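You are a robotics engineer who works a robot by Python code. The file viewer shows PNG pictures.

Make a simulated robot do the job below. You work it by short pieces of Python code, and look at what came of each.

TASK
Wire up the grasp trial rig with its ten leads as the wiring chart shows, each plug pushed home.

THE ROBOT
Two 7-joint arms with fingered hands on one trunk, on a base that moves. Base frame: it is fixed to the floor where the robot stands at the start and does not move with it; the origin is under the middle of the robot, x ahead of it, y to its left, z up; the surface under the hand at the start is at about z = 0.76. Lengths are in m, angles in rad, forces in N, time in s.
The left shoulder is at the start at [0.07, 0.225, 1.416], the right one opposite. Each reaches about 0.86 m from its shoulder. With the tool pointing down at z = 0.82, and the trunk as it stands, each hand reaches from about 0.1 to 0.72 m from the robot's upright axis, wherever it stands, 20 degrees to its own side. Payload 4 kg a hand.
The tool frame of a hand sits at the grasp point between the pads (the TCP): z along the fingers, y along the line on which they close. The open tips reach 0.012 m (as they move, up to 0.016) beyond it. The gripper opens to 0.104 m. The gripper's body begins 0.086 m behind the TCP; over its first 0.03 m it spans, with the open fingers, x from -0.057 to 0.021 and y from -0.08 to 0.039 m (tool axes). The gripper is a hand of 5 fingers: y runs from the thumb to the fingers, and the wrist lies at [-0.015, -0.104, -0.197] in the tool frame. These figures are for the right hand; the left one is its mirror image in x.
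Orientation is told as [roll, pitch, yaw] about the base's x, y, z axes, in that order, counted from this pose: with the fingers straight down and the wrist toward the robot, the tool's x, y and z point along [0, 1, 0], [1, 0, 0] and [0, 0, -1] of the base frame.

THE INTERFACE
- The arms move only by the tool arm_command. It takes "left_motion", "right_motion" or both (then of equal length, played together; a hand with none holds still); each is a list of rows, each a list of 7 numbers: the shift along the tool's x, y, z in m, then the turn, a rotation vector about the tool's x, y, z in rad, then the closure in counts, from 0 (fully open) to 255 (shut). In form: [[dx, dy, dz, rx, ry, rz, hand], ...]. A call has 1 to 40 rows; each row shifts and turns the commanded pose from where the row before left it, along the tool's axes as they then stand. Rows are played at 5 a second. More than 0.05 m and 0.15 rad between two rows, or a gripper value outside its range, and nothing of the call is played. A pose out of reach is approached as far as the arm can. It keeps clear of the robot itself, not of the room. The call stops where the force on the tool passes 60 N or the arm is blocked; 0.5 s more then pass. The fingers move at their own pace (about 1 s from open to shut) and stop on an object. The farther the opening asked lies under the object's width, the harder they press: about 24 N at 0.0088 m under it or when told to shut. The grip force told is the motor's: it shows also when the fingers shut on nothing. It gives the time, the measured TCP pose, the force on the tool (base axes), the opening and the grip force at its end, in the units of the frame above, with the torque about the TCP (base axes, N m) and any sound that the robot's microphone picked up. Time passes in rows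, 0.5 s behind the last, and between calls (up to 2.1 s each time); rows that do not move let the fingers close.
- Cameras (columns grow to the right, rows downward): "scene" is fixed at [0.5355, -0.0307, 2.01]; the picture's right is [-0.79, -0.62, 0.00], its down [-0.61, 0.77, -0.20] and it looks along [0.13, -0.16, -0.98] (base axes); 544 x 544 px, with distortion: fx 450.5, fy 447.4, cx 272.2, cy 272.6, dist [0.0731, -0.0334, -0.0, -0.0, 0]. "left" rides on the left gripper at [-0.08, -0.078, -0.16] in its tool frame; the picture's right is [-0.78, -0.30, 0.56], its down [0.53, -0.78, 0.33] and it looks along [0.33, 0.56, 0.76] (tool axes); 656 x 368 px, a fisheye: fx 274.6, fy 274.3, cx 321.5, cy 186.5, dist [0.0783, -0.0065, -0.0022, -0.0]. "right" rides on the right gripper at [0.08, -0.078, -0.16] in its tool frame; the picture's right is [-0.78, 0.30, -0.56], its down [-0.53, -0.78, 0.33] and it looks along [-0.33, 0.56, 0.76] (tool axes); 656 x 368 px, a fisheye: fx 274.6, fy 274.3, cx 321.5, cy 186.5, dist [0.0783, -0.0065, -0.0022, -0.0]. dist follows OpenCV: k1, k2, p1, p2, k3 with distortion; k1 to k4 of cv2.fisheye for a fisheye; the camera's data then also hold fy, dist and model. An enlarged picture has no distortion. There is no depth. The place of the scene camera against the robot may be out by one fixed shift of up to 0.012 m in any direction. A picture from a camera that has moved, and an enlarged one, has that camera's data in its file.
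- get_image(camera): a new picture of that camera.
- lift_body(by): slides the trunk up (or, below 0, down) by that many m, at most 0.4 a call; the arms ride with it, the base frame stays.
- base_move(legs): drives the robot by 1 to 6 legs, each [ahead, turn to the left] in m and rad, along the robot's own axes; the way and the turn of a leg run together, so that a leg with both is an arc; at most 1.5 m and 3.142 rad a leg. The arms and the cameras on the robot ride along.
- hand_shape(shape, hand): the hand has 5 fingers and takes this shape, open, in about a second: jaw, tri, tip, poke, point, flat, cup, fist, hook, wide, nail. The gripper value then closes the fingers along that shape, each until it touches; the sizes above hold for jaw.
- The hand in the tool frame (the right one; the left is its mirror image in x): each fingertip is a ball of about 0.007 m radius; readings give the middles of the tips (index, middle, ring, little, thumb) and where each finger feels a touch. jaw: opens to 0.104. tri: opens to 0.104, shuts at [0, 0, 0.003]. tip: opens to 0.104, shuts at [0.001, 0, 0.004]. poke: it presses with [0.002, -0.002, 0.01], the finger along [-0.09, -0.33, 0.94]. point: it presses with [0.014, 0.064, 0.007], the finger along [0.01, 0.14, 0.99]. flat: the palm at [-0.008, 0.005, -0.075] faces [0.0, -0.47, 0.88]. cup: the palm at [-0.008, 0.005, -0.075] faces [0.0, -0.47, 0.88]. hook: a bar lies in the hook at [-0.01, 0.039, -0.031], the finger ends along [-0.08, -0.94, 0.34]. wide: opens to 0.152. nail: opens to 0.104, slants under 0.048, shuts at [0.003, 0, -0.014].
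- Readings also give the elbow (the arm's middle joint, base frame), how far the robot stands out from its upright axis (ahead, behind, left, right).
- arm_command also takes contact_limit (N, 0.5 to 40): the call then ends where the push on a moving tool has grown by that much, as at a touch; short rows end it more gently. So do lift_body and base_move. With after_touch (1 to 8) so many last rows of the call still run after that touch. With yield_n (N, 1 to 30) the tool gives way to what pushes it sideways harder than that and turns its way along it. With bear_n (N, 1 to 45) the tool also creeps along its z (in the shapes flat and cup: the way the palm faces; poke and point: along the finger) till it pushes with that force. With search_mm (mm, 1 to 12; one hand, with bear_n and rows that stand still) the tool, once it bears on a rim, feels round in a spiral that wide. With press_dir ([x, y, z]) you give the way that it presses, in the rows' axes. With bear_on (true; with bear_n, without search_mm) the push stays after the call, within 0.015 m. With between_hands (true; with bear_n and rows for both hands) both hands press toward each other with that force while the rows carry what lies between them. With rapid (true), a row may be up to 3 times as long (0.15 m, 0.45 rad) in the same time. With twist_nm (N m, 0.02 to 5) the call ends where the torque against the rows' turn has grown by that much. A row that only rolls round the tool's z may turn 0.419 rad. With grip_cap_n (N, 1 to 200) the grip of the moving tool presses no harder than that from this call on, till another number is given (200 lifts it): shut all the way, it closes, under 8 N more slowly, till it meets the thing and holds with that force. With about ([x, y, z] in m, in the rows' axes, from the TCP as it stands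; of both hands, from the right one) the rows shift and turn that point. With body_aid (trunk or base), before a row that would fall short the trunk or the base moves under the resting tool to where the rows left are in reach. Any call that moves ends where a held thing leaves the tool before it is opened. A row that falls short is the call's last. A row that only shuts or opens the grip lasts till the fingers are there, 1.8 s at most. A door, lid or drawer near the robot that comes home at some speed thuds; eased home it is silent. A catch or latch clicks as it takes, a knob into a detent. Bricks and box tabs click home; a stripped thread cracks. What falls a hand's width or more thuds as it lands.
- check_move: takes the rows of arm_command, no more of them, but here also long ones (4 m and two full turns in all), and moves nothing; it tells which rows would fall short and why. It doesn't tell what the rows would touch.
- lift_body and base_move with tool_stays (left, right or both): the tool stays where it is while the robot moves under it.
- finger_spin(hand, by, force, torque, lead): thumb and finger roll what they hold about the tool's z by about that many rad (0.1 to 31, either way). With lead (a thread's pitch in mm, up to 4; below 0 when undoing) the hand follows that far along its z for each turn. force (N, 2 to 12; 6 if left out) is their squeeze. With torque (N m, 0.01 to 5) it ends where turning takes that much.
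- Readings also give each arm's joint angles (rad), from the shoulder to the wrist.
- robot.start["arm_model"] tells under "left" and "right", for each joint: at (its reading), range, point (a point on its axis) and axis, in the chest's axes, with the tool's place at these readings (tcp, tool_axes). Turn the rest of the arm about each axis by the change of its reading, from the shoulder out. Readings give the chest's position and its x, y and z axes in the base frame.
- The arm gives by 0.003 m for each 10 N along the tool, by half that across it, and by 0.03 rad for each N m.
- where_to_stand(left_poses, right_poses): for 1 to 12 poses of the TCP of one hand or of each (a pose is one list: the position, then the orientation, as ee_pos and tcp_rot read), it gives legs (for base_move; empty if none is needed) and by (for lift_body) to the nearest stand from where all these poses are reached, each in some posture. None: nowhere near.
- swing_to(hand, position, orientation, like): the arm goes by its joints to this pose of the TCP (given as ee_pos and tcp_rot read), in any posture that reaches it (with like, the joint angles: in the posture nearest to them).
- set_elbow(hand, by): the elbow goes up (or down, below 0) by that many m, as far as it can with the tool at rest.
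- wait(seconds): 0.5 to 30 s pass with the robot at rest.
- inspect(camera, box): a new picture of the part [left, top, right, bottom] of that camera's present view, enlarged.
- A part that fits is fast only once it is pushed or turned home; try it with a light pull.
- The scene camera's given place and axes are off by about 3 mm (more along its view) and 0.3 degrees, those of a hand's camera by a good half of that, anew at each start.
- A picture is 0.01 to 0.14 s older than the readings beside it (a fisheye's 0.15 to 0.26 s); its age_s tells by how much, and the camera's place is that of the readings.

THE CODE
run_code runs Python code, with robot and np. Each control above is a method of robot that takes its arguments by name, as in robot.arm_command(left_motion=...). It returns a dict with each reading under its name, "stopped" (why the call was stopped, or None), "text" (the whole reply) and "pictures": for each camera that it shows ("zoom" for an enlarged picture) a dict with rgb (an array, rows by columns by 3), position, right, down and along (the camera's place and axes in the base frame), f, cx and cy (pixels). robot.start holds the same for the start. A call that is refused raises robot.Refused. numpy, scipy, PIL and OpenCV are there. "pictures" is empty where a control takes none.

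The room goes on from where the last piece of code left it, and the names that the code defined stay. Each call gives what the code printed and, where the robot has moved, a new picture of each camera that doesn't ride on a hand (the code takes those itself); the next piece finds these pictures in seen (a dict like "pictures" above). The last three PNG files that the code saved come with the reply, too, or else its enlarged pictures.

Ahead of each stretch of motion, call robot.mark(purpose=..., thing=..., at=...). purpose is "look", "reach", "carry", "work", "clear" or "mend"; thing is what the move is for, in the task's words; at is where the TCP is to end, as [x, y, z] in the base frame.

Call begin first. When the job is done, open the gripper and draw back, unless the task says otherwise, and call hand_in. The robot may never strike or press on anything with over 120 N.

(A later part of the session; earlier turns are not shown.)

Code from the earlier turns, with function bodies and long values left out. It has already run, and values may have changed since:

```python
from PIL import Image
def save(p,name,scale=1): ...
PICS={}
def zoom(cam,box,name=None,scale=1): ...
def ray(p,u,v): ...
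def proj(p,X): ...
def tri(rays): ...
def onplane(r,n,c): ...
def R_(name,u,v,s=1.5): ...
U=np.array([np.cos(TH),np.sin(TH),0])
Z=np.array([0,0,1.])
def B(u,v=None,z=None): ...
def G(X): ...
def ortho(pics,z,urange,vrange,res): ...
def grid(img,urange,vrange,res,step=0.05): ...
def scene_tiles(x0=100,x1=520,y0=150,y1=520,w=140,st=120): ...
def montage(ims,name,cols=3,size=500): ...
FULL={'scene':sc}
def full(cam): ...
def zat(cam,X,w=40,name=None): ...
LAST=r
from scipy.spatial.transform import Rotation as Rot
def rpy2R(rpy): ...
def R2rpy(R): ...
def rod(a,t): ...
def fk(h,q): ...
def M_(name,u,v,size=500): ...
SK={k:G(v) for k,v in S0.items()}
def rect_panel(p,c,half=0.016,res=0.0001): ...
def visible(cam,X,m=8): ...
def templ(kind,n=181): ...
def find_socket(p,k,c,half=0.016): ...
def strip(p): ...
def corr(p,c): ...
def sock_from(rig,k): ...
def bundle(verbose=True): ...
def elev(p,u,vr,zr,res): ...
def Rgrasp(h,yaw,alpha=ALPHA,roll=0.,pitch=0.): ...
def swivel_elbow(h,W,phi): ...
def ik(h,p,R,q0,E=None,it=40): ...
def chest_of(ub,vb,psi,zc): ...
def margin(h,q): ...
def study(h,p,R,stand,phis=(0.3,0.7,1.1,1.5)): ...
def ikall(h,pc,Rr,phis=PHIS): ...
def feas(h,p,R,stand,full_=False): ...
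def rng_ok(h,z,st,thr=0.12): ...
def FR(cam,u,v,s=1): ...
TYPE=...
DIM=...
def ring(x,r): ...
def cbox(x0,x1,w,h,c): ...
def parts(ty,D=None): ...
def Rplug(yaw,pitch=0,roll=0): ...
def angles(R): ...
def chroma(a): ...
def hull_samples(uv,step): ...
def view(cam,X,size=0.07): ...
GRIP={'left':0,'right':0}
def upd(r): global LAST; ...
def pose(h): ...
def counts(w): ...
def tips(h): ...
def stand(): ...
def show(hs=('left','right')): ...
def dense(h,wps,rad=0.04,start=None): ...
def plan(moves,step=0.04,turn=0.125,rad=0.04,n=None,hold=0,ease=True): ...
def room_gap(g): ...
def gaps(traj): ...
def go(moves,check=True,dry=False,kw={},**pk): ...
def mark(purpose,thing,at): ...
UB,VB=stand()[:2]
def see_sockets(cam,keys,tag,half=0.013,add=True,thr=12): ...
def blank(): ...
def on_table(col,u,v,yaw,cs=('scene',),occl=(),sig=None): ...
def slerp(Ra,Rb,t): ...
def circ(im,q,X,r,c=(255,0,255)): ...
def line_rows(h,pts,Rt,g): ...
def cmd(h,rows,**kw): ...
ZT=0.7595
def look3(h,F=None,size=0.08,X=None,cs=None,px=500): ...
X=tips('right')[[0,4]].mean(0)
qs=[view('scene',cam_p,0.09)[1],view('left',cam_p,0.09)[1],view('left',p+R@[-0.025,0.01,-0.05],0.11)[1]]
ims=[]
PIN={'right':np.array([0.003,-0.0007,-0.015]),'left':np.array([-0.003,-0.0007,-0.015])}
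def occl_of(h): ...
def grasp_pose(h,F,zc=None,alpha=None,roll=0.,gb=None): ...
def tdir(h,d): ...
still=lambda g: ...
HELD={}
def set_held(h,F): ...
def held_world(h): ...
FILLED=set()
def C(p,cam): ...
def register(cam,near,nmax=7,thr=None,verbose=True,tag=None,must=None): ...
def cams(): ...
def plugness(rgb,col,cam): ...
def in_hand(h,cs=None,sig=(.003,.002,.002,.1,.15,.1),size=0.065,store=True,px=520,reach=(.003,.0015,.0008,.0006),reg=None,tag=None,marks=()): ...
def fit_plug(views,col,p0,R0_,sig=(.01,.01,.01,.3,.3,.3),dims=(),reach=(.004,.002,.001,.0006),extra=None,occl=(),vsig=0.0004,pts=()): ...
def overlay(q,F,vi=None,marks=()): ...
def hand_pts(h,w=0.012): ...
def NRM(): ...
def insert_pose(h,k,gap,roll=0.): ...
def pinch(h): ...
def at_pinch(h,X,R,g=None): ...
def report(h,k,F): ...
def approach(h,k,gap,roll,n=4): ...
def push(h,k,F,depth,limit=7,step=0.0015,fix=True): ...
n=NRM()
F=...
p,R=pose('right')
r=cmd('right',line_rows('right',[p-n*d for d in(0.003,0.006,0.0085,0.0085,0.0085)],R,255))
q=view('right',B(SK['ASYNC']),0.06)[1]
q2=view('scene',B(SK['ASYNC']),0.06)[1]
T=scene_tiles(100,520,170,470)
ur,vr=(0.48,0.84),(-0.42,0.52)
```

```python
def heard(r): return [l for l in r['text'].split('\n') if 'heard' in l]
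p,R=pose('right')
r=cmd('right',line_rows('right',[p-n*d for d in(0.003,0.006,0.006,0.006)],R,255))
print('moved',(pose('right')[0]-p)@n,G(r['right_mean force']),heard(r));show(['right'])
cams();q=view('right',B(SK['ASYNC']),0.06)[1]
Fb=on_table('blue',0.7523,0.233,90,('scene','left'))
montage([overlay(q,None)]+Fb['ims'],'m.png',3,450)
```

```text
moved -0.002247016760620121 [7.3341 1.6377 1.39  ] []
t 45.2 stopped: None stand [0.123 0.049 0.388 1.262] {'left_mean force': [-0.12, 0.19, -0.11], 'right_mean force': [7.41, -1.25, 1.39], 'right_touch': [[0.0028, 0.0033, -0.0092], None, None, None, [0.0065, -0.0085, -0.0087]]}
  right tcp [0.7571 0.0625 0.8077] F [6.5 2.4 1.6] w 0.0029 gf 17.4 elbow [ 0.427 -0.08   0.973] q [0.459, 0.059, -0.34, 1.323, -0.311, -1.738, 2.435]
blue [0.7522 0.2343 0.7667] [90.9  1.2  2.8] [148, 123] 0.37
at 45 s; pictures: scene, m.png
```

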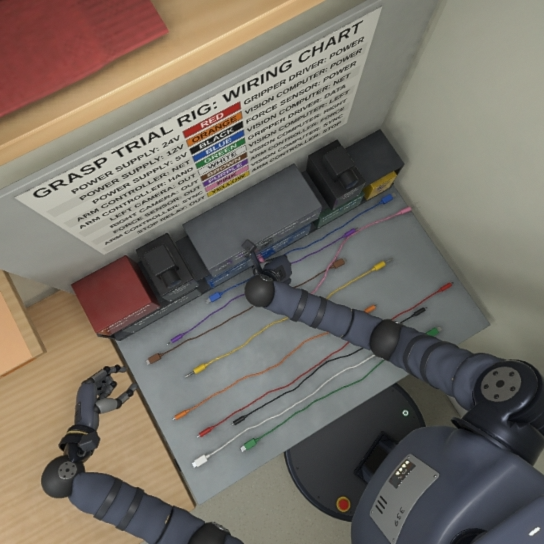

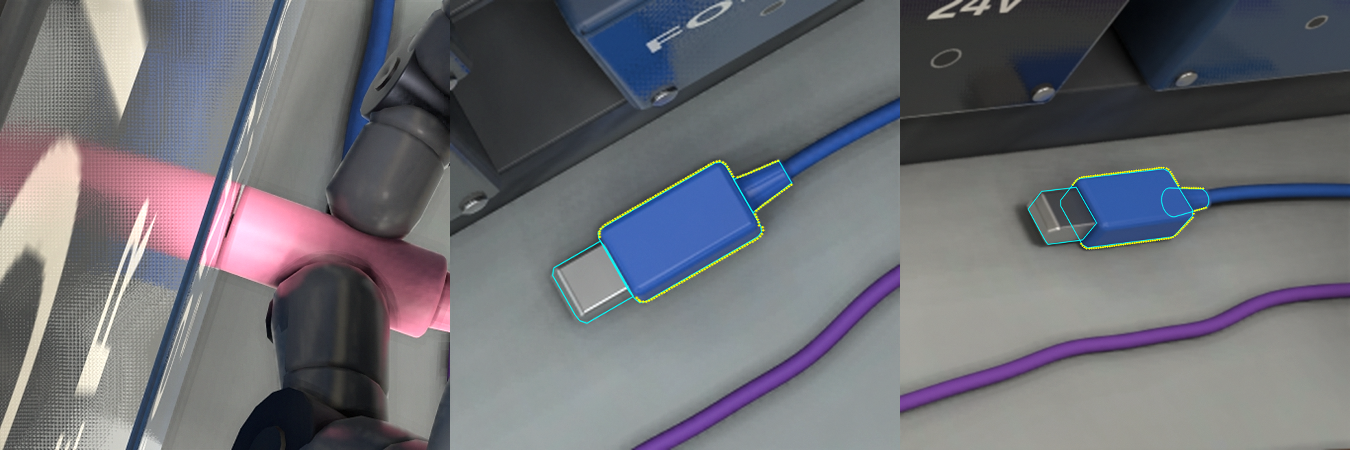

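```python
FILLED.add('ASYNC')
p,R=pose('right');mark('clear','pink plug in ARM CONTROLLER: SYNC',p+B(-0.03,0,0.035))
cmd('right',line_rows('right',[p+n*0.004]*2,R,[255,counts(0.021)]),grip_cap_n=5)
Rh=Rgrasp('right',np.radians(6),np.radians(31))
X0=pinch('right')
mark('reach','blue lead, left plug',at_pinch('right',B(0.755,0.217,0.795),Rh)[0])
mv={'right':[at_pinch('right',X0+B(-0.018,-0.004,0.028),R),at_pinch('right',B(0.725,0.14,0.85),slerp(R,Rh,0.6),counts(0.008)),at_pinch('right',B(0.745,0.212,0.82),Rh,counts(0.002)),at_pinch('right',B(0.755,0.217,0.795),Rh)]}
go(mv,step=0.025,hold=1);show(['right']);print(LAST['right_fingertips'])
cams();X=pinch('right')
for c in('right','left'): register(c,X)
qs=[view('right',X+B(0,-0.02,0.01),0.10)[1],view('left',X+B(0,-0.02,0.01),0.11)[1],view('scene',X+B(0,-0.02,0.01),0.11)[1]]
for i,q in enumerate(qs): PICS['b%d'%i]=q
p,R=pose('right');ims=[]
for q in qs:
    im=overlay(q,Fb)
    for a,r_ in hand_pts('right',0.002)[:14]: circ(im,q,p+R@a,r_)
    ims.append(im)
montage(ims,'m.png',3,600)
```

```text
rows 12 | right hand would fall short: row 10, 11 (row 10: the arm would meet the robot's body; short by 0.014 m and 0.0 rad; the last pose is in reach with the trunk moved by -0.15 m; with body_aid the robot looks for a place from which the rows are in reach)
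right fingertips at the last pose, as now bent (base frame): [[0.777, -0.102, 0.795], [0.756, -0.073, 0.818], [0.739, -0.066, 0.817], [0.727, -0.061, 0.816], [0.786, -0.067, 0.796]] | {('right', 'rig'): (0.0071, 10, 2), ('right', 'table'): (0.0285, 10, 0), ('right', 'cam'): (0.028, 10, 21)}
Traceback (most recent call last):
  File "code40", line 9, in <module>
    go(mv,step=0.025,hold=1);show(['right']);print(LAST['right_fingertips'])
    ~~^^^^^^^^^^^^^^^^^^^^^^
  File "code19", line 71, in go
    if 'short' in t and 'no row' not in t.lower(): raise RuntimeError('unreachable')
                                                   ^^^^^^^^^^^^^^^^^^^^^^^^^^^^^^^^^
RuntimeError: unreachable
at 47 s; pictures: scene
```

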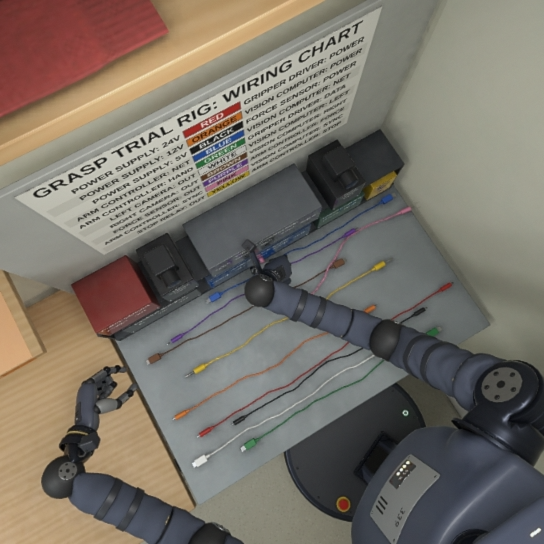

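```python
for psi in(0.55,0.65,0.75,0.85):
    for zc in(1.2,1.23,1.26):
        st=(UB,VB,psi,zc)
        Ps=[at_pinch('right',B(0.765,0.217,0.772),Rh),at_pinch('right',B(0.675,0.217,0.772),Rh),at_pinch('right',B(0.705,0.217,0.77),Rgrasp('right',np.pi/2)),at_pinch('right',B(0.755,0.12,0.819),Rgrasp('right',0)),at_pinch('right',B(0.72,0.12,0.819),Rgrasp('right',-0.1)),
            at_pinch('right',B(0.755,0.38,0.924),Rgrasp('right',0,roll=0.5)),at_pinch('right',B(0.755,0.38,0.924),Rgrasp('right',0,roll=0.8))]
        print(psi,zc,[round(float(feas('right',p_,R_2,st)),2) for p_,R_2,_ in Ps])
p,R=pose('right');mark('clear','pink plug in ARM CONTROLLER: SYNC',p+B(-0.03,0,0.045))
go({'right':[(p+B(-0.014,-0.002,0.02),R),(p+B(-0.035,0.01,0.05),slerp(R,Rh,0.5))]},step=0.02);show(['right']);blank()
```

```text
0.55 1.2 [0.27, 0.21, 0.63, 0.21, 0.28, 0.07, 0.36]
0.55 1.23 [0.12, 0.19, 0.67, 0.2, 0.32, 0.07, 0.37]
0.55 1.26 [-1.0, 0.17, 0.72, 0.24, 0.33, 0.03, 0.37]
0.65 1.2 [0.27, 0.29, 0.62, 0.23, 0.24, 0.19, 0.36]
0.65 1.23 [0.32, 0.27, 0.66, 0.25, 0.27, 0.19, 0.37]
0.65 1.26 [0.16, 0.24, 0.7, 0.26, 0.31, 0.18, 0.4]
0.75 1.2 [0.24, 0.33, 0.62, 0.17, 0.16, 0.28, 0.29]
0.75 1.23 [0.29, 0.34, 0.65, 0.23, 0.19, 0.29, 0.3]
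0.75 1.26 [0.31, 0.32, 0.69, 0.27, 0.23, 0.29, 0.32]
0.85 1.2 [0.21, 0.24, 0.62, 0.12, 0.11, 0.27, 0.28]
0.85 1.23 [0.29, 0.29, 0.66, 0.22, 0.17, 0.29, 0.27]
0.85 1.26 [0.34, 0.35, 0.69, 0.3, 0.19, 0.31, 0.3]
rows 6 | every row is in reach
right fingertips at the last pose, as now bent (base frame): [[0.685, -0.224, 0.868], [0.667, -0.198, 0.896], [0.65, -0.19, 0.897], [0.638, -0.183, 0.897], [0.697, -0.19, 0.875]] | {('right', 'rig'): (0.0158, 0, 1)}
t 48.6 stopped: None stand [0.122 0.051 0.388 1.261] {}
  right tcp [0.722  0.0719 0.8558] F [-0.7  0.5  0. ] w 0.0212 gf 0.0 elbow [ 0.419 -0.085  0.967] q [0.433, 0.068, -0.489, 1.508, -0.426, -1.927, 2.391]
at 49 s; pictures: scene, m.png
```

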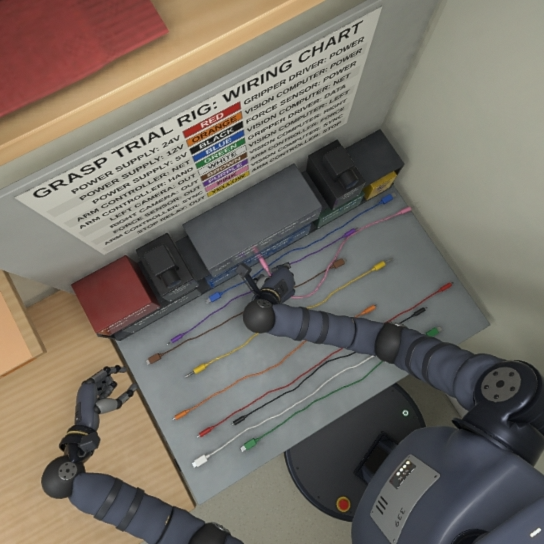

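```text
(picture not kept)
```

```python
mark('reach','blue lead, left plug',at_pinch('right',B(0.755,0.217,0.795),Rh)[0])
upd(robot.base_move(legs=[[0,0.34]]));show()
if LAST['stopped'] is None:
    p,R=pose('right')
    mv={'right':[at_pinch('right',B(0.735,0.225,0.825),Rh,counts(0.002)),at_pinch('right',B(0.755,0.217,0.795),Rh)]}
    go(mv,step=0.025,hold=1);show(['right']);print(LAST['right_fingertips'])
    cams();X=pinch('right')
    for c in('right','left'): register(c,X)
    qs=[view('right',X+B(0,-0.02,0.01),0.10)[1],view('left',X+B(0,-0.02,0.01),0.13)[1],view('scene',X+B(0,-0.02,0.01),0.11)[1]]
    for i,q in enumerate(qs): PICS['b%d'%i]=q
    p,R=pose('right');ims=[]
    for q in qs:
        im=overlay(q,Fb)
        for a,r_ in hand_pts('right',0.002)[:14]: circ(im,q,p+R@a,r_)
        ims.append(im)
    montage(ims,'m.png',3,600)
```

```text
t 50.2 stopped: None stand [0.124 0.049 0.731 1.261] {}
  left tcp [0.4778 0.6203 0.9616] F [-0.2  0.7  0.6] w 0.0304 gf 0.0 elbow [0.125 0.476 1.028] q [0.695, 0.279, 0.014, 1.121, 1.093, -1.419, -0.106]
  right tcp [0.6796 0.2708 0.8584] F [0.7 0.2 0.6] w 0.0212 gf 0.1 elbow [0.447 0.02  0.968] q [0.431, 0.07, -0.483, 1.511, -0.426, -1.927, 2.389]
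rows 9 | every row is in reach
right fingertips at the last pose, as now bent (base frame): [[0.777, -0.101, 0.793], [0.757, -0.074, 0.816], [0.74, -0.065, 0.814], [0.729, -0.059, 0.814], [0.786, -0.067, 0.794]] | {('right', 'rig'): (0.0071, 7, 2), ('right', 'table'): (0.0285, 7, 0), ('right', 'cam'): (0.028, 7, 21)}
t 52.4 stopped: None stand [0.123 0.05  0.731 1.261] {}
  right tcp [0.7601 0.218  0.78  ] F [-0.3  1.4  0. ] w 0.0025 gf 0.0 elbow [0.472 0.051 0.992] q [0.559, 0.051, -0.398, 0.963, -0.525, -1.735, 2.649]
[[0.0044, 0.0069, -0.0139], [-0.0094, -0.0034, -0.0479], [-0.0246, -0.0068, -0.0556], [-0.0363, -0.0079, -0.0628], [0.0032, -0.0071, -0.0158]]
right reg [-0.9 -1.  -0.6  0.3 -0.4  0.2] [('PS24', np.float64(0.0)), ('LCAM', np.float64(0.1))]
left reg [ 0.1  0.2  0.1 -0.3 -0.5 -0.5] [('PS24', np.float64(0.0)), ('PS12', np.float64(0.0)), ('LCAM', np.float64(0.1)), ('VLEFT', np.float64(0.0)), ('VPOW', np.float64(0.1))]
at 52 s; pictures: scene, m.png
```

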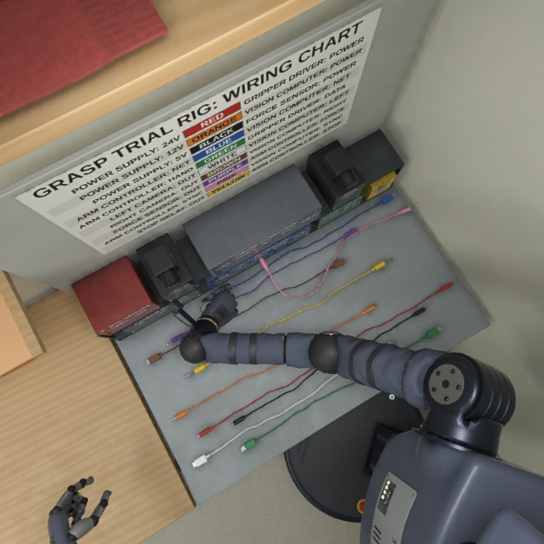

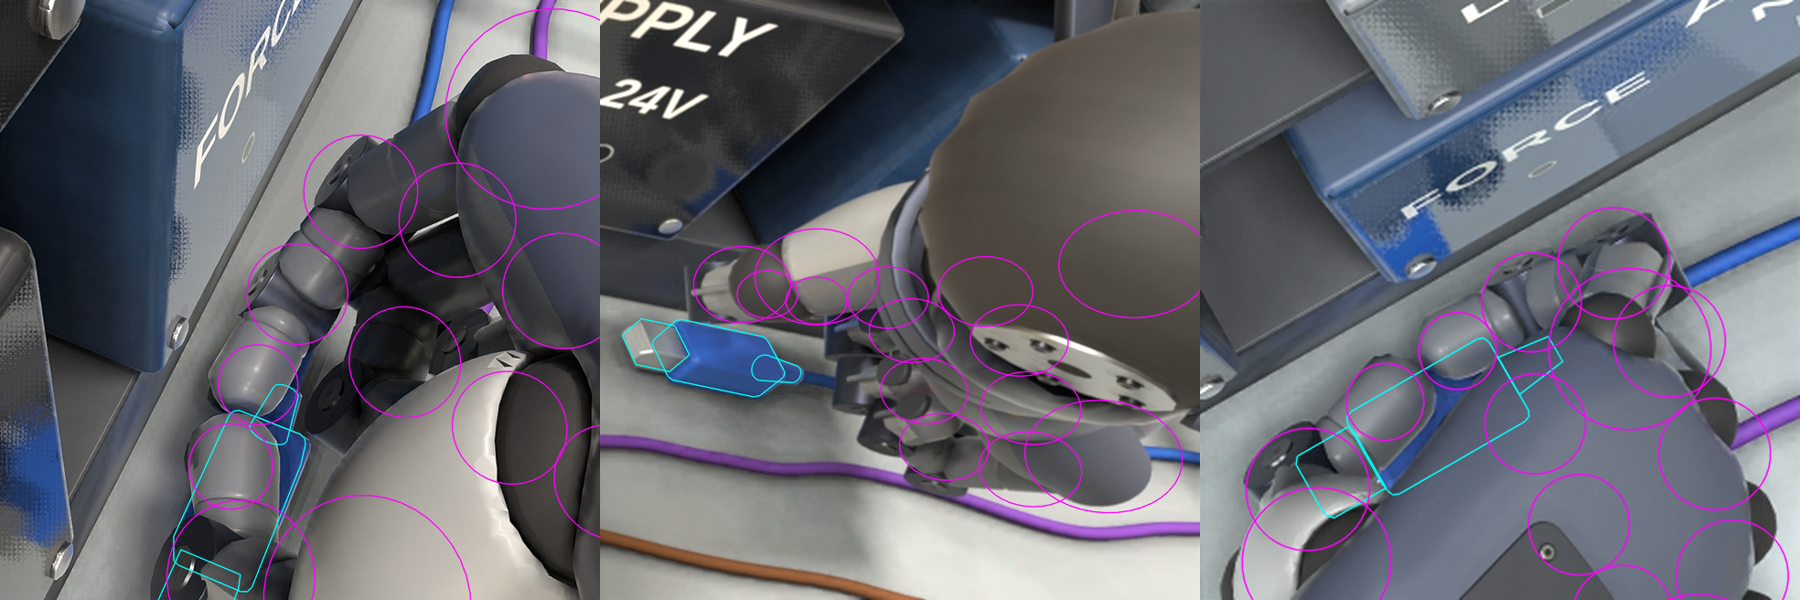

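```python
X,e=tri([M_('b0',330,402,600),M_('b1',850,385,600)]);print('middle DIP',R.T@(X-p),G(X),e)
mark('work','blue lead, left plug: draw it out from the rig',at_pinch('right',B(0.675,0.217,0.775),Rh)[0])
pts=[at_pinch('right',B(u,0.217,z),Rh)[0] for u,z in[(0.759,0.791),(0.762,0.787),(0.7635,0.784),(0.7635,0.782),(0.7635,0.7805),(0.7635,0.779),(0.763,0.7775),(0.7625,0.776),(0.762,0.7745)]]
r=cmd('right',line_rows('right',pts,Rh,GRIP['right']),contact_limit=2.2);show(['right']);print(G(pinch('right')))
look3('right',Fb,0.08,B(0.752,0.217,0.77))
```

```text
middle DIP [-0.0191  0.0205 -0.009 ] [0.7414 0.1954 0.7779] [np.float64(0.0036003122594090273), np.float64(0.0036003122594092285)]
t 54.4 stopped: stopped in row 7 (right hand): the force on the tool changed by as much as was asked; the commanded pose now lies on the row's line, as far along as the tool got stand [0.123 0.05  0.731 1.261] {'right_touch': [None, None, None, None, [-0.0028, -0.0087, -0.0109]]}
  right tcp [0.7695 0.2159 0.7658] F [0.8 0.3 0.8] w 0.0019 gf 0.1 elbow [0.474 0.057 0.999] q [0.585, 0.044, -0.391, 0.866, -0.524, -1.67, 2.676]
[0.7643 0.2161 0.7802]
at 54 s; pictures: scene, m.png
```

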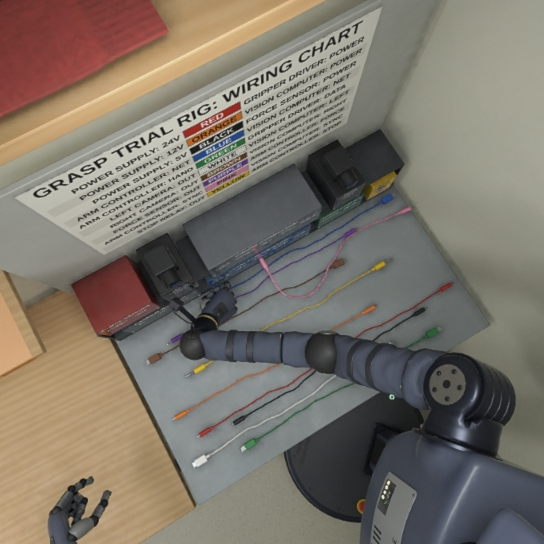

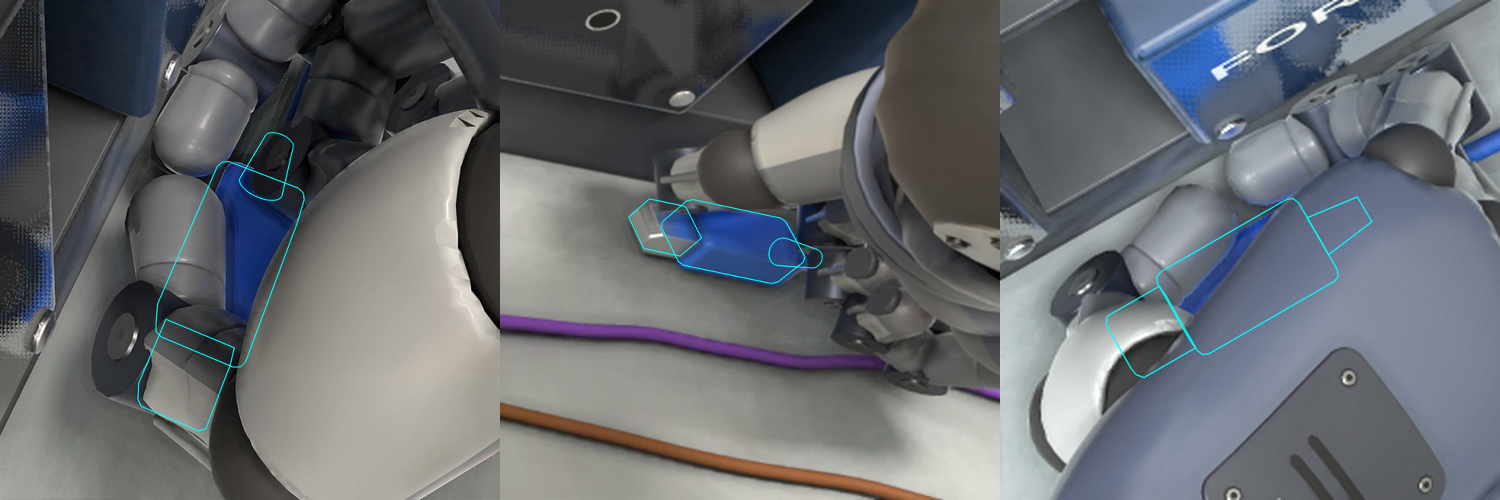

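```python
p,R=pose('right')
r=cmd('right',line_rows('right',[p-U*d for d in(0,0.002,0.006,0.011,0.016,0.021,0.025)],Rh,GRIP['right']),bear_n=2,press_dir=tdir('right',-Z));show(['right']);print(G(pinch('right')))
Fx=dict(Fb);Fx['p']=Fb['p']-U*0.025
look3('right',Fx,0.10,B(0.73,0.217,0.77))
```

```text
t 56.3 stopped: None stand [0.123 0.05  0.731 1.261] {'right_touch': [None, None, None, None, [-0.0043, -0.0094, -0.0114]]}
  right tcp [0.7438 0.2167 0.7648] F [-0.3 -0.1  2.3] w 0.0028 gf 0.1 elbow [0.462 0.044 0.984] q [0.517, 0.037, -0.407, 0.976, -0.548, -1.724, 2.677]
[0.7385 0.2168 0.7792]
at 56 s; pictures: scene, m.png
```

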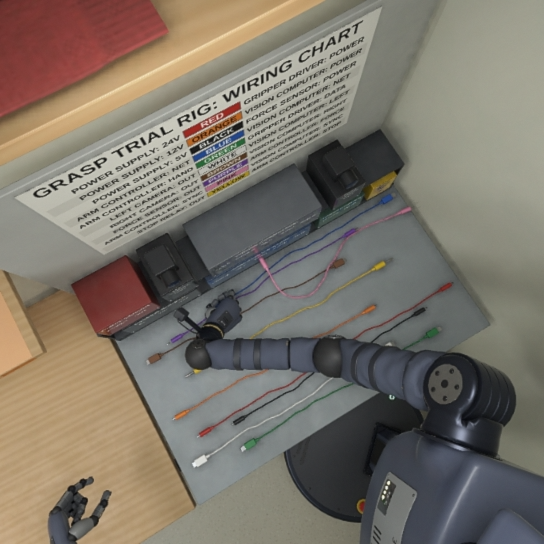

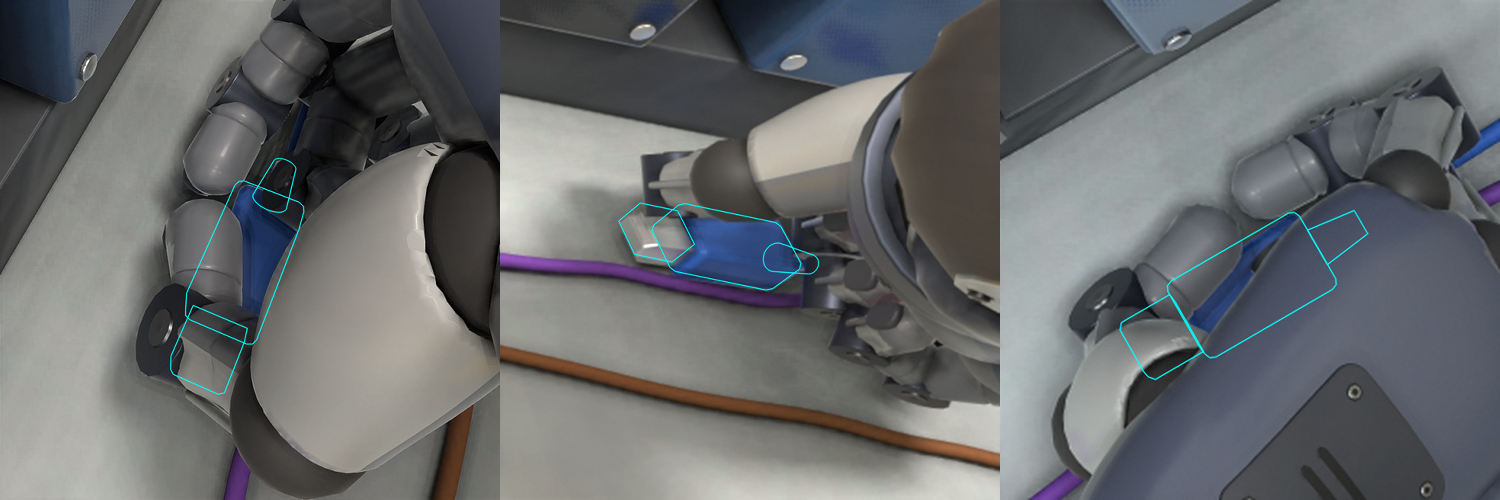

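```python
p,R=pose('right')
r=cmd('right',line_rows('right',[p-U*d for d in(0.004,0.011,0.019,0.027,0.035,0.041,0.043,0.041,0.036,0.030,0.025,0.023)],Rh,GRIP['right']),bear_n=2,press_dir=tdir('right',-Z));show(['right']);print(G(pinch('right')))
Fx=dict(Fb);Fx['p']=Fb['p']-U*0.048
look3('right',Fx,0.12,B(0.70,0.217,0.77))
```

```text
t 59.1 stopped: None stand [0.123 0.05  0.731 1.261] {}
  right tcp [0.7216 0.2173 0.764 ] F [ 0.7 -0.1  0.2] w 0.0021 gf 0.1 elbow [0.446 0.04  0.973] q [0.471, 0.017, -0.407, 1.04, -0.567, -1.766, 2.683]
[0.7165 0.2174 0.7784]
at 59 s; pictures: scene, m.png
```

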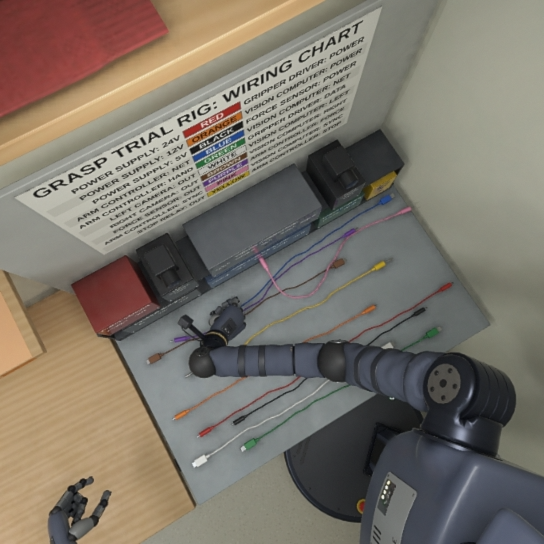

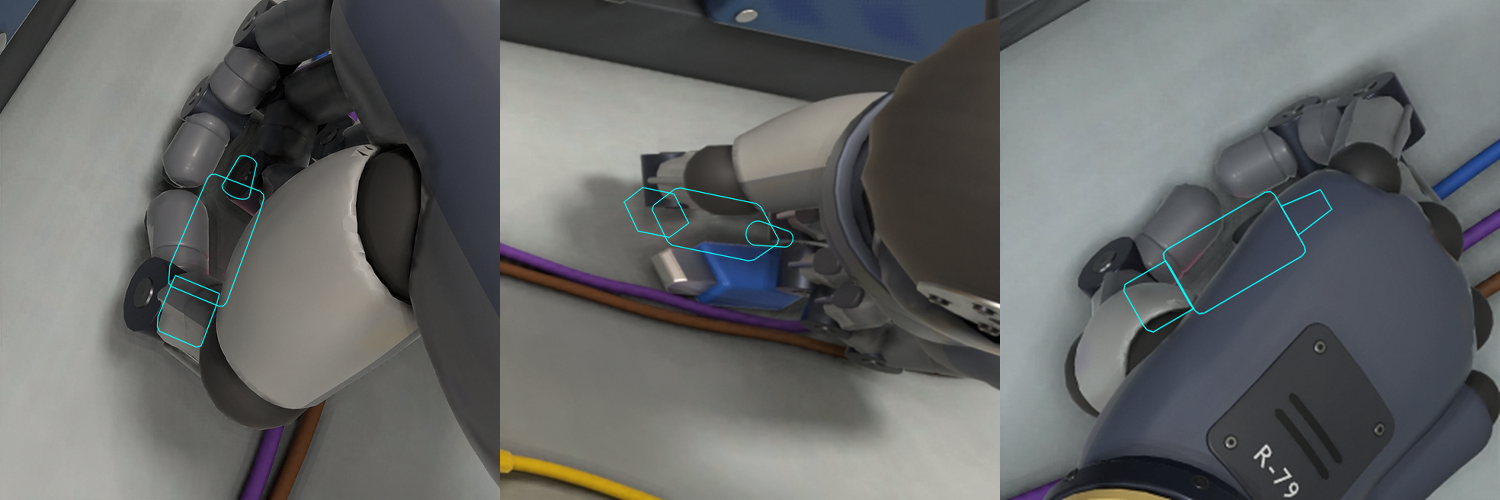

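```python
p,R=pose('right');X0=pinch('right');Rg=Rgrasp('right',np.radians(88))
mark('reach','blue lead, left plug',at_pinch('right',B(0.686,0.215,0.80),Rg)[0])
mv={'right':[at_pinch('right',X0+B(-0.004,0,0.025),R),at_pinch('right',B(0.692,0.213,0.812),slerp(R,Rg,0.6),counts(0.026)),at_pinch('right',B(0.686,0.213,0.80),Rg)]}
go(mv,hold=1);show(['right'])
cams()
def table_map(ur=(0.48,0.80),vr=(-0.42,0.52),res=0.0007,z=0.765,name='o.png',w=110):
    cs=np.array([proj(C(FULL['scene'],'scene'),B(u,v,z)) for u in np.arange(ur[0],ur[1]+.02,.02) for v in np.arange(vr[0],vr[1]+.02,.02)])
    st=w-16;cells={(int(c[0]//st),int(c[1]//st)) for c in cs if 0<=c[0]<544 and 0<=c[1]<544};T=[]
    for i,j in cells:
        x=int(np.clip(i*st-8,0,544-w));y=int(np.clip(j*st-8,0,544-w));T.append(C(zoom('scene',[x,y,x+w,y+w]),'scene'))
    Image.fromarray(grid(ortho(T,z,ur,vr,res),ur,vr,res)).save(name)
table_map((0.58,0.80),(0.0,0.50),0.0004)
look3('right',None,0.10,B(0.69,0.217,0.768))
```

```text
rows 15 | every row is in reach
right fingertips at the last pose, as now bent (base frame): [[0.723, -0.064, 0.799], [0.7, -0.086, 0.819], [0.69, -0.101, 0.816], [0.684, -0.112, 0.816], [0.707, -0.058, 0.8]] | {('right', 'table'): (0.0249, 0, 0), ('right', 'rig'): (0.0238, 13, 3)}
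t 62.2 stopped: None stand [0.123 0.05  0.731 1.261] {}
  right tcp [0.6866 0.2189 0.7848] F [-0.2 -0.6  0.1] w 0.0255 gf 0.1 elbow [ 0.497 -0.198  1.007] q [0.117, 0.714, -0.661, 1.747, -0.115, -0.852, 1.946]
at 62 s; pictures: scene, o.png, m.png
```

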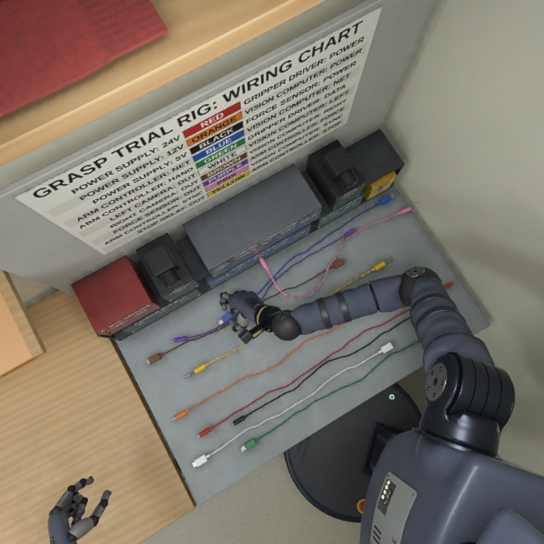

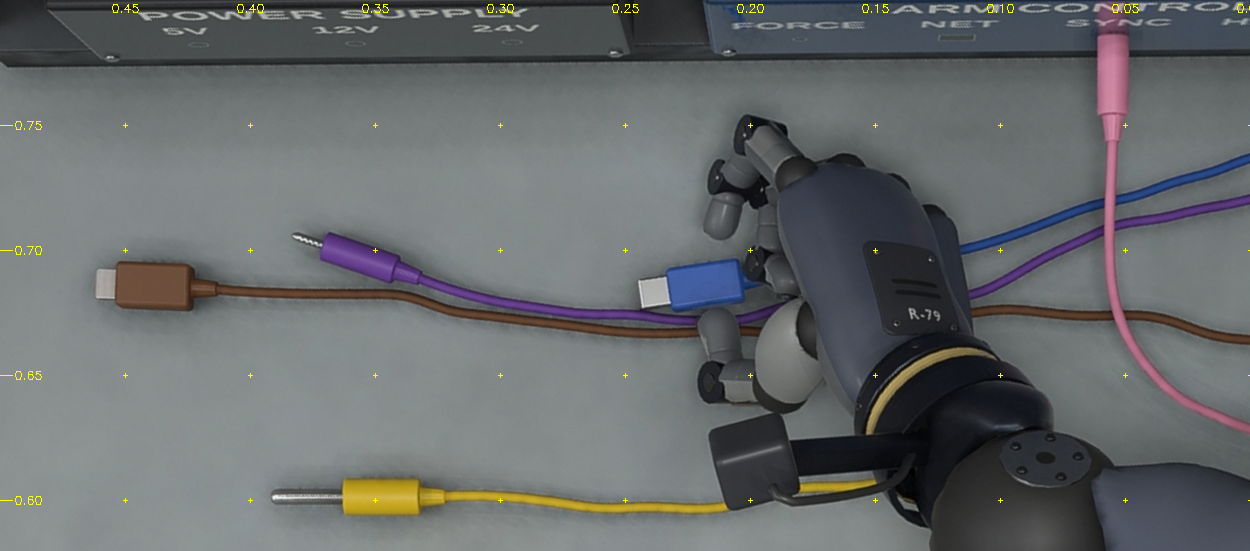

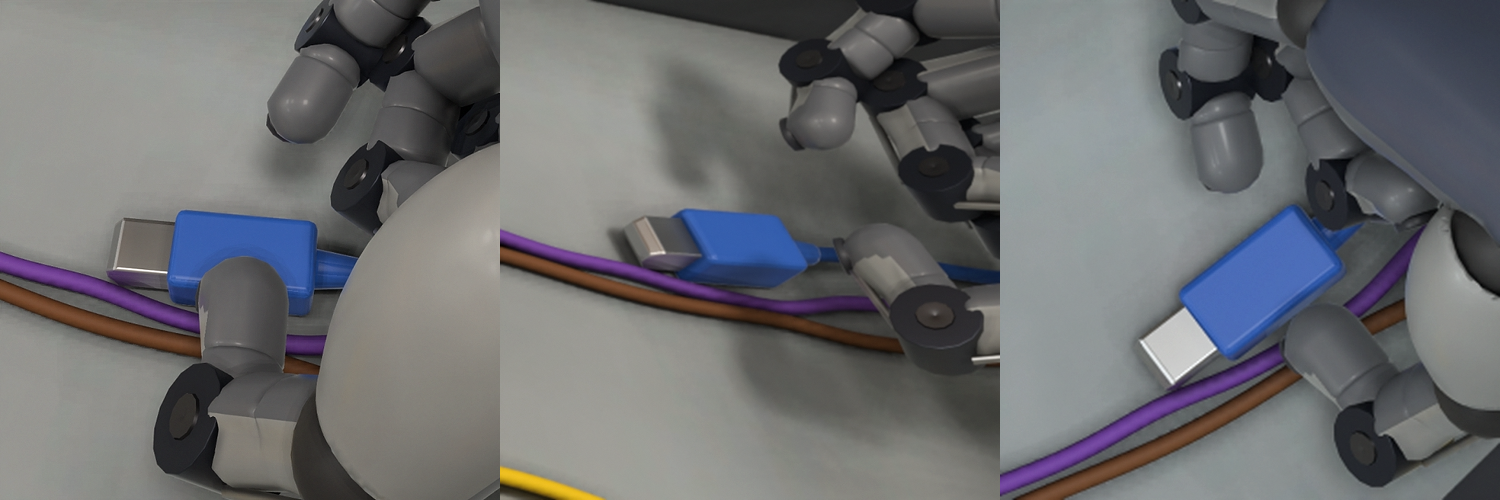

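```python
def on_table(col,u,v,yaw,cs=('scene',),occl=(),sig=None,reg=False,roll=0,z=None,px=450):
    ty=TYPE[col];p=B(u,v,z or ZT+DIM[ty]['h']/2);R=Rplug(np.radians(yaw),0,np.radians(roll));c=p-R[:,0]*0.013
    cs=[cam for cam in cs if visible(cam,c,15)]
    if reg:
        for cam in cs:
            if cam!='scene': register(cam,c,verbose=False)
    vs=[view(cam,c) for cam in cs]
    F=fit_plug(vs,col,p,R,sig=sig or (.01,.01,.0005,.02,.02,.3),occl=occl)
    print(col,G(F['p']),'yaw,pitch,roll',np.degrees(angles(F['R'])).round(1),F['n'],round(F['rms'],2))
    F['ims']=[overlay(vs[i][1],F,i) for i in range(len(vs))];montage(F['ims'],'m.png',len(vs),px)
    return F
Fb=on_table('blue',0.684,0.233,99,('right','left','scene'),occl=occl_of('right'),sig=(.01,.01,.003,.3,.1,.3),reg=True)
```

```text
blue [0.6835 0.2325 0.7661] yaw,pitch,roll [98.4 -0.3  6.3] [106, 117, 117] 0.43
at 62 s; pictures: m.png
```

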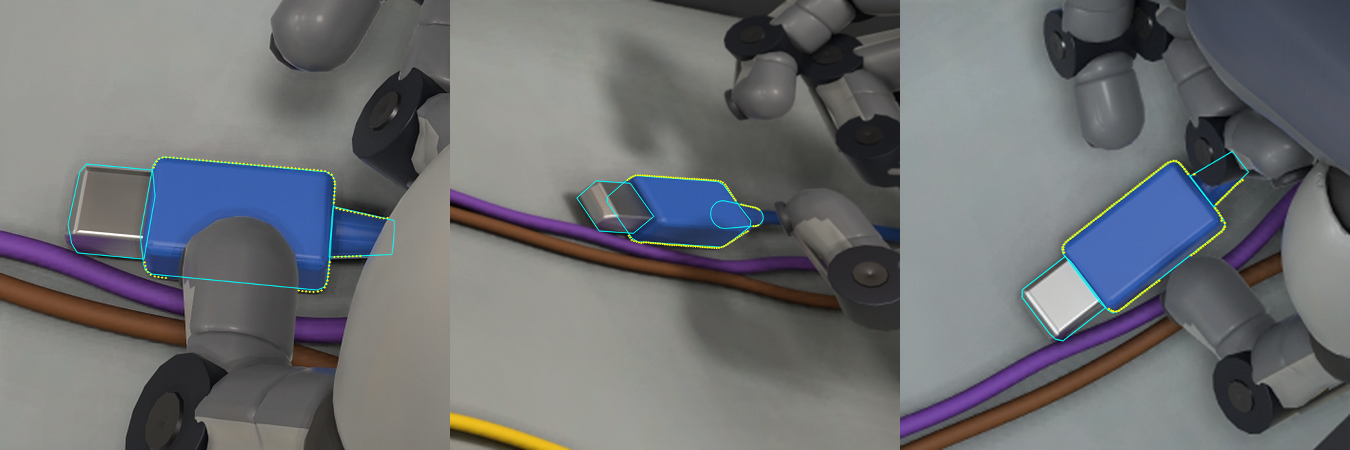

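```python
Rg=Rgrasp('right',np.radians(96),np.radians(32));y=Rg[:,1]
c=Fb['p']-Fb['R'][:,0]*0.020;c[2]=0
seq=[(0,.034),(0,.027),(0,.021),(0.001,.017),(0.004,.0152),(0.009,.0148),(0.014,.0148),(0.017,.014),(0.017,.012),(0.0165,.0105),(0.016,.0095),(0.016,.0085),(0.016,.0075),(0.016,.0065)]
pts=[c+y*a+Z*(ZT+b)-Rg@PIN['right'] for a,b in seq]
mark('reach','blue lead, left plug',pts[-3])
r=cmd('right',line_rows('right',pts,Rg,GRIP['right']),contact_limit=2.5);show(['right']);print([G(x) for x in tips('right')[[0,4]]])
cams();Fb=on_table('blue',0.697,0.233,97,('right','left','scene'),occl=occl_of('right'),sig=(.01,.01,.003,.3,.1,.3),reg=True,px=520)
```

```text
t 65.7 stopped: stopped in row 14 (right hand): the force on the tool changed by as much as was asked; the commanded pose now lies on the row's line, as far along as the tool got stand [0.123 0.05  0.731 1.261] {}
  right tcp [0.7027 0.2193 0.7542] F [0.3 0.8 1.3] w 0.0257 gf 0.1 elbow [ 0.517 -0.184  1.019] q [0.206, 0.747, -0.738, 1.585, 0.026, -0.654, 1.792]
[array([0.7234, 0.2164, 0.7663]), array([0.6821, 0.2106, 0.7676])]
blue [0.6971 0.2354 0.7665] yaw,pitch,roll [96.4 -0.4  8.4] [132, 97, 125] 0.43
at 66 s; pictures: scene, m.png
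```

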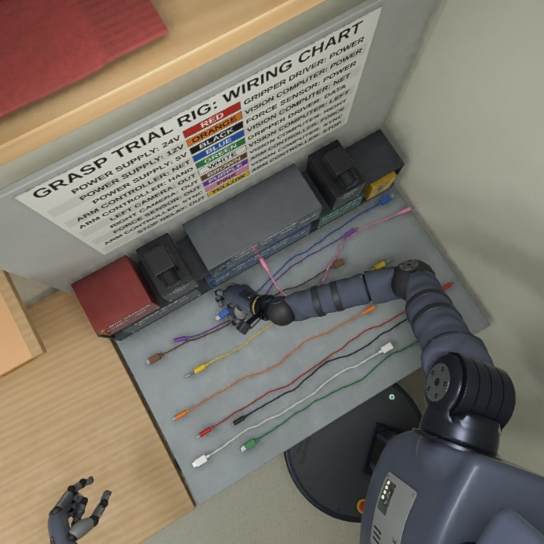

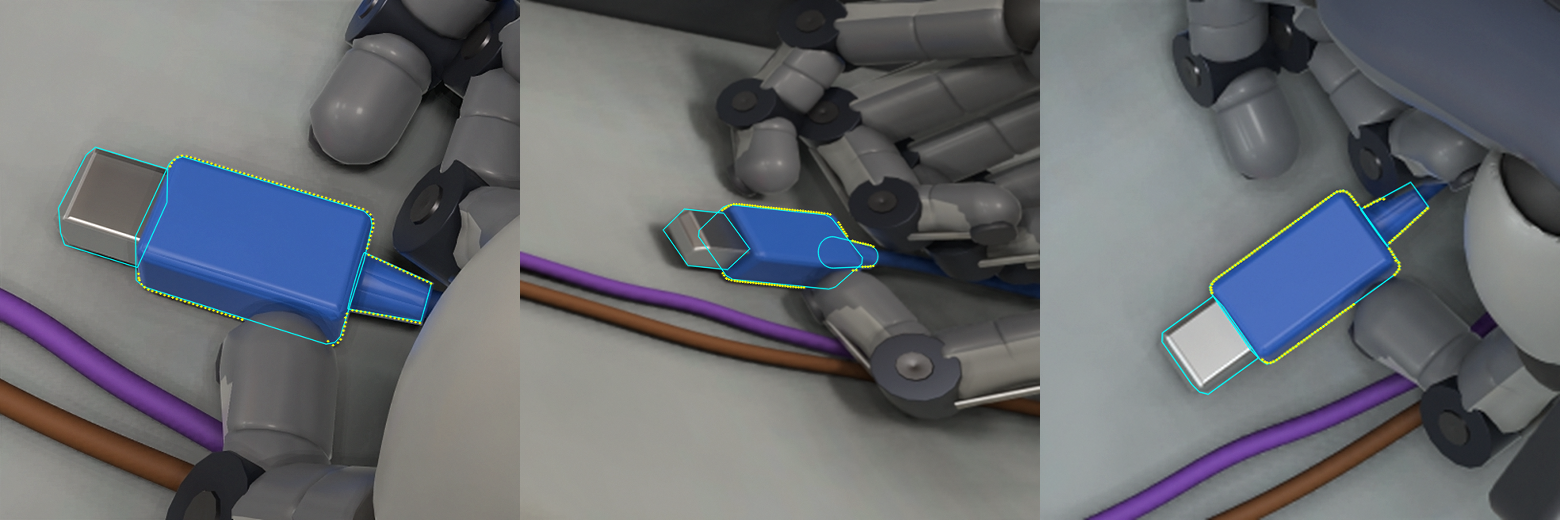

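```python
p,R=pose('right');t=Fb['R'][:,0].copy();t[2]=0;g=GRIP['right']
rows=line_rows('right',[p+t*0.002-y*0.001]*4,Rg,[g,g,255,255])
r=cmd('right',rows,bear_n=3,press_dir=tdir('right',-Z),grip_cap_n=8)
print(LAST['right_fingertips'],LAST.get('right_touch'),LAST['right_grip_width'])
Fb['p']=Fb['p']+y*0.002;set_held('right',Fb)
p,R=pose('right');mark('carry','blue lead to ARM CONTROLLER: NET',B(0.74,0.12,0.81))
r=cmd('right',line_rows('right',[p+[0,0,z] for z in(0.0,0.003,0.010,0.018,0.026,0.032)],R,255),grip_cap_n=16)
show(['right']);print(LAST['right_fingertips'])
F=in_hand('right',('right','left','scene'),reg=pinch('right'),sig=(.003,.003,.002,.25,.15,.15))
```

```text
[[0.003, 0.0119, -0.013], [-0.0081, -0.004, -0.0471], [-0.0243, -0.0069, -0.0555], [-0.0361, -0.008, -0.0616], [0.0032, -0.017, -0.0151]] [[0.0031, 0.0059, -0.0133], None, None, None, [0.0019, -0.011, -0.0152]] 0.0134
t 68.6 stopped: None stand [0.123 0.05  0.731 1.261] {'right_touch': [[0.0083, 0.007, -0.0107], None, None, None, [0.0045, -0.0102, -0.0123]]}
  right tcp [0.7005 0.2215 0.7876] F [ 0.5 -0.7 -0.3] w 0.0085 gf 16.2 elbow [ 0.523 -0.192  1.027] q [0.213, 0.787, -0.723, 1.688, 0.07, -0.742, 1.77]
[[0.0111, 0.0106, -0.0125], [-0.0099, -0.0026, -0.0586], [-0.0249, -0.0048, -0.0648], [-0.0371, -0.0053, -0.0693], [0.0011, -0.0143, -0.0153]]
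right reg [-0.2  1.5  2.3 -2.3  0.6  0.5] [('PS24', np.float64(0.0)), ('ANET', np.float64(0.1)), ('PS12', np.float64(0.0)), ('VLEFT', np.float64(0.1)), ('VPOW', np.float64(0.1)), ('PS5', np.float64(0.1))]
left reg [ 0.1  0.2  0.1 -0.4 -0.3 -0.5] [('PS24', np.float64(0.0)), ('PS12', np.float64(0.0)), ('VLEFT', np.float64(0.0)), ('LCAM', np.float64(0.1)), ('VPOW', np.float64(0.1))]
scene reg [-0.  -0.1 -0.1 -0.   0.  -0. ] [('AFORCE', np.float64(0.0)), ('PS24', np.float64(0.0)), ('ANET', np.float64(0.1)), ('PS12', np.float64(0.0)), ('VLEFT', np.float64(0.0)), ('LCAM', np.float64(0.0)), ('VPOW', np.float64(0.1))]
in hand: front rel. pinch [22.4  3.5 -3.6] yaw,pitch,roll [ 9.9 -4.2 40.1] [83, 39, 33] 0.67 sd [0.26 0.31 0.45] [0.9 0.6 0.7]
at 69 s; pictures: scene, m.png
```

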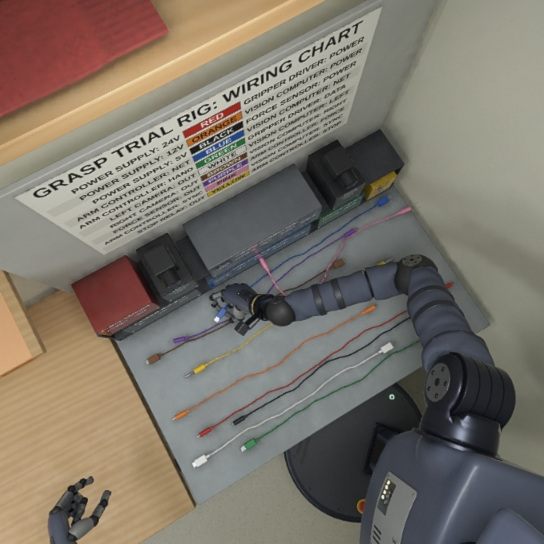

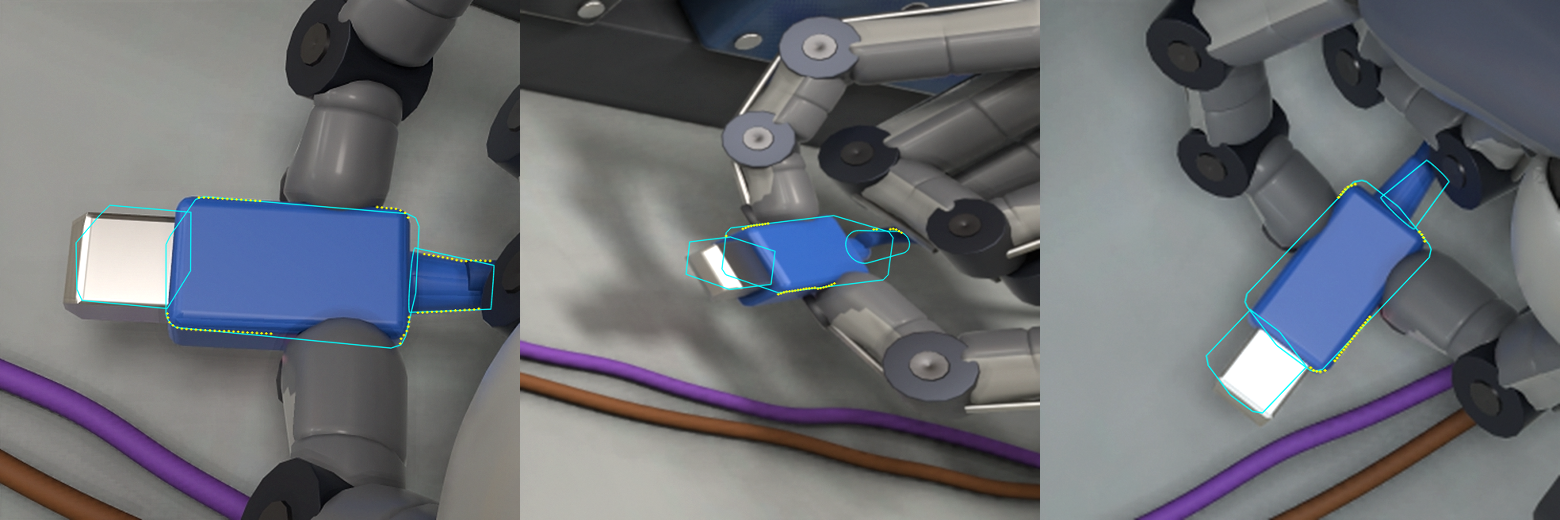

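```python
def in_hand(h,cs=None,sig=(.003,.002,.002,.1,.15,.1),size=0.065,store=True,px=520,reach=(.003,.0015,.0008,.0006),reg=None,tag=None,marks=(),starts=None):
    cams();F0=held_world(h);c=F0['p']-F0['R'][:,0]*0.008
    cs=[c_ for c_ in(cs or(h,'scene')) if visible(c_,c,12)]
    if reg is not None:
        for cam in cs:
            ob=register(cam,reg,tag=tag and cam+tag,verbose=False);print(cam,len(ob),end='; ')
    vs=[view(cam,c,size) for cam in cs];best=None;oc=occl_of(h)
    for s in starts or[(0,0,0)]:
        Rs=F0['R']@Rot.from_euler('ZYX',np.radians(s)*[1,-1,1]).as_matrix();piv=np.array([-0.02,0,0]);ps=F0['p']+F0['R']@piv-Rs@piv
        F=fit_plug(vs,F0['col'],ps,Rs,sig=sig,occl=oc,reach=reach)
        if F is not None:
            F['score']=sum(F['n'])*(1-F['rms'])
            if best is None or F['score']>best['score']: best=F
    F=best
    if F is None: print('no fit');montage([overlay(v[1],F0) for v in vs],'m.png',len(vs),px);return None
    p,R=pose(h);ideal=Rgrasp(h,0).T@Rplug(0);d=Rot.from_matrix(ideal.T@R.T@F['R']).as_euler('ZYX')
    ax=ideal.T@(R.T@(F['p']-p)-PIN[h])
    print('in hand: front rel. pinch',(ax*1000).round(1),'yaw,pitch,roll',np.degrees(d*[1,-1,1]).round(1),F['n'],round(F['rms'],2),'sd',(F['sd'][:3]*1000).round(2),np.degrees(F['sd'][3:]).round(1))
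    if store: set_held(h,F)
    F['ims']=[overlay(vs[i][1],F,i,marks) for i in range(len(vs))];F['vs']=vs;montage(F['ims'],'m.png',len(vs),px);return F
def nominal_held(h,col,gb=0.02,yaw=0,pitch=0,roll=0,dy=0.,dz=-0.002):
    ideal=Rgrasp(h,0).T@Rplug(0);Rl=Rot.from_euler('ZYX',np.radians([yaw,-pitch,roll])).as_matrix()
    HELD[h]=dict(col=col,p=PIN[h]+ideal@(np.array([0,dy,dz])+Rl[:,0]*gb),R=ideal@Rl)
r=cmd('right',[still(255)],grip_cap_n=8);show(['right']);print(LAST['right_fingertips'])
nominal_held('right','blue',0.021,8,0,-5,dy=0.001)
F=in_hand('right',('right','left','scene'),reg=pinch('right'),sig=(.003,.003,.002,.25,.15,.15),starts=[(0,0,0),(7,0,-7),(-7,0,5),(7,-7,-7),(0,7,0)])
```

```text
t 69.2 stopped: None stand [0.123 0.05  0.731 1.261] {'left_mean force': [0.24, -0.46, -0.15], 'right_mean force': [0.16, -0.13, -0.51], 'right_touch': [[0.0026, 0.0085, -0.0108], None, None, None, [0.0011, -0.0092, -0.0122]]}
  right tcp [0.7006 0.2215 0.7873] F [ 0.6  0.7 -0.2] w 0.0072 gf 9.3 elbow [ 0.523 -0.192  1.027] q [0.213, 0.785, -0.723, 1.688, 0.07, -0.74, 1.77]
[[0.0028, 0.0125, -0.012], [-0.0085, -0.0018, -0.0589], [-0.0249, -0.0041, -0.0659], [-0.0366, -0.005, -0.0706], [0.0025, -0.0139, -0.0155]]
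right 6; left 5; scene 7; in hand: front rel. pinch [22.4  4.4 -1.4] yaw,pitch,roll [13.6  3.1  5.9] [114, 70, 19] 0.52 sd [0.3  0.26 0.45] [1.8 0.7 0.4]
at 69 s; pictures: scene, m.png
```

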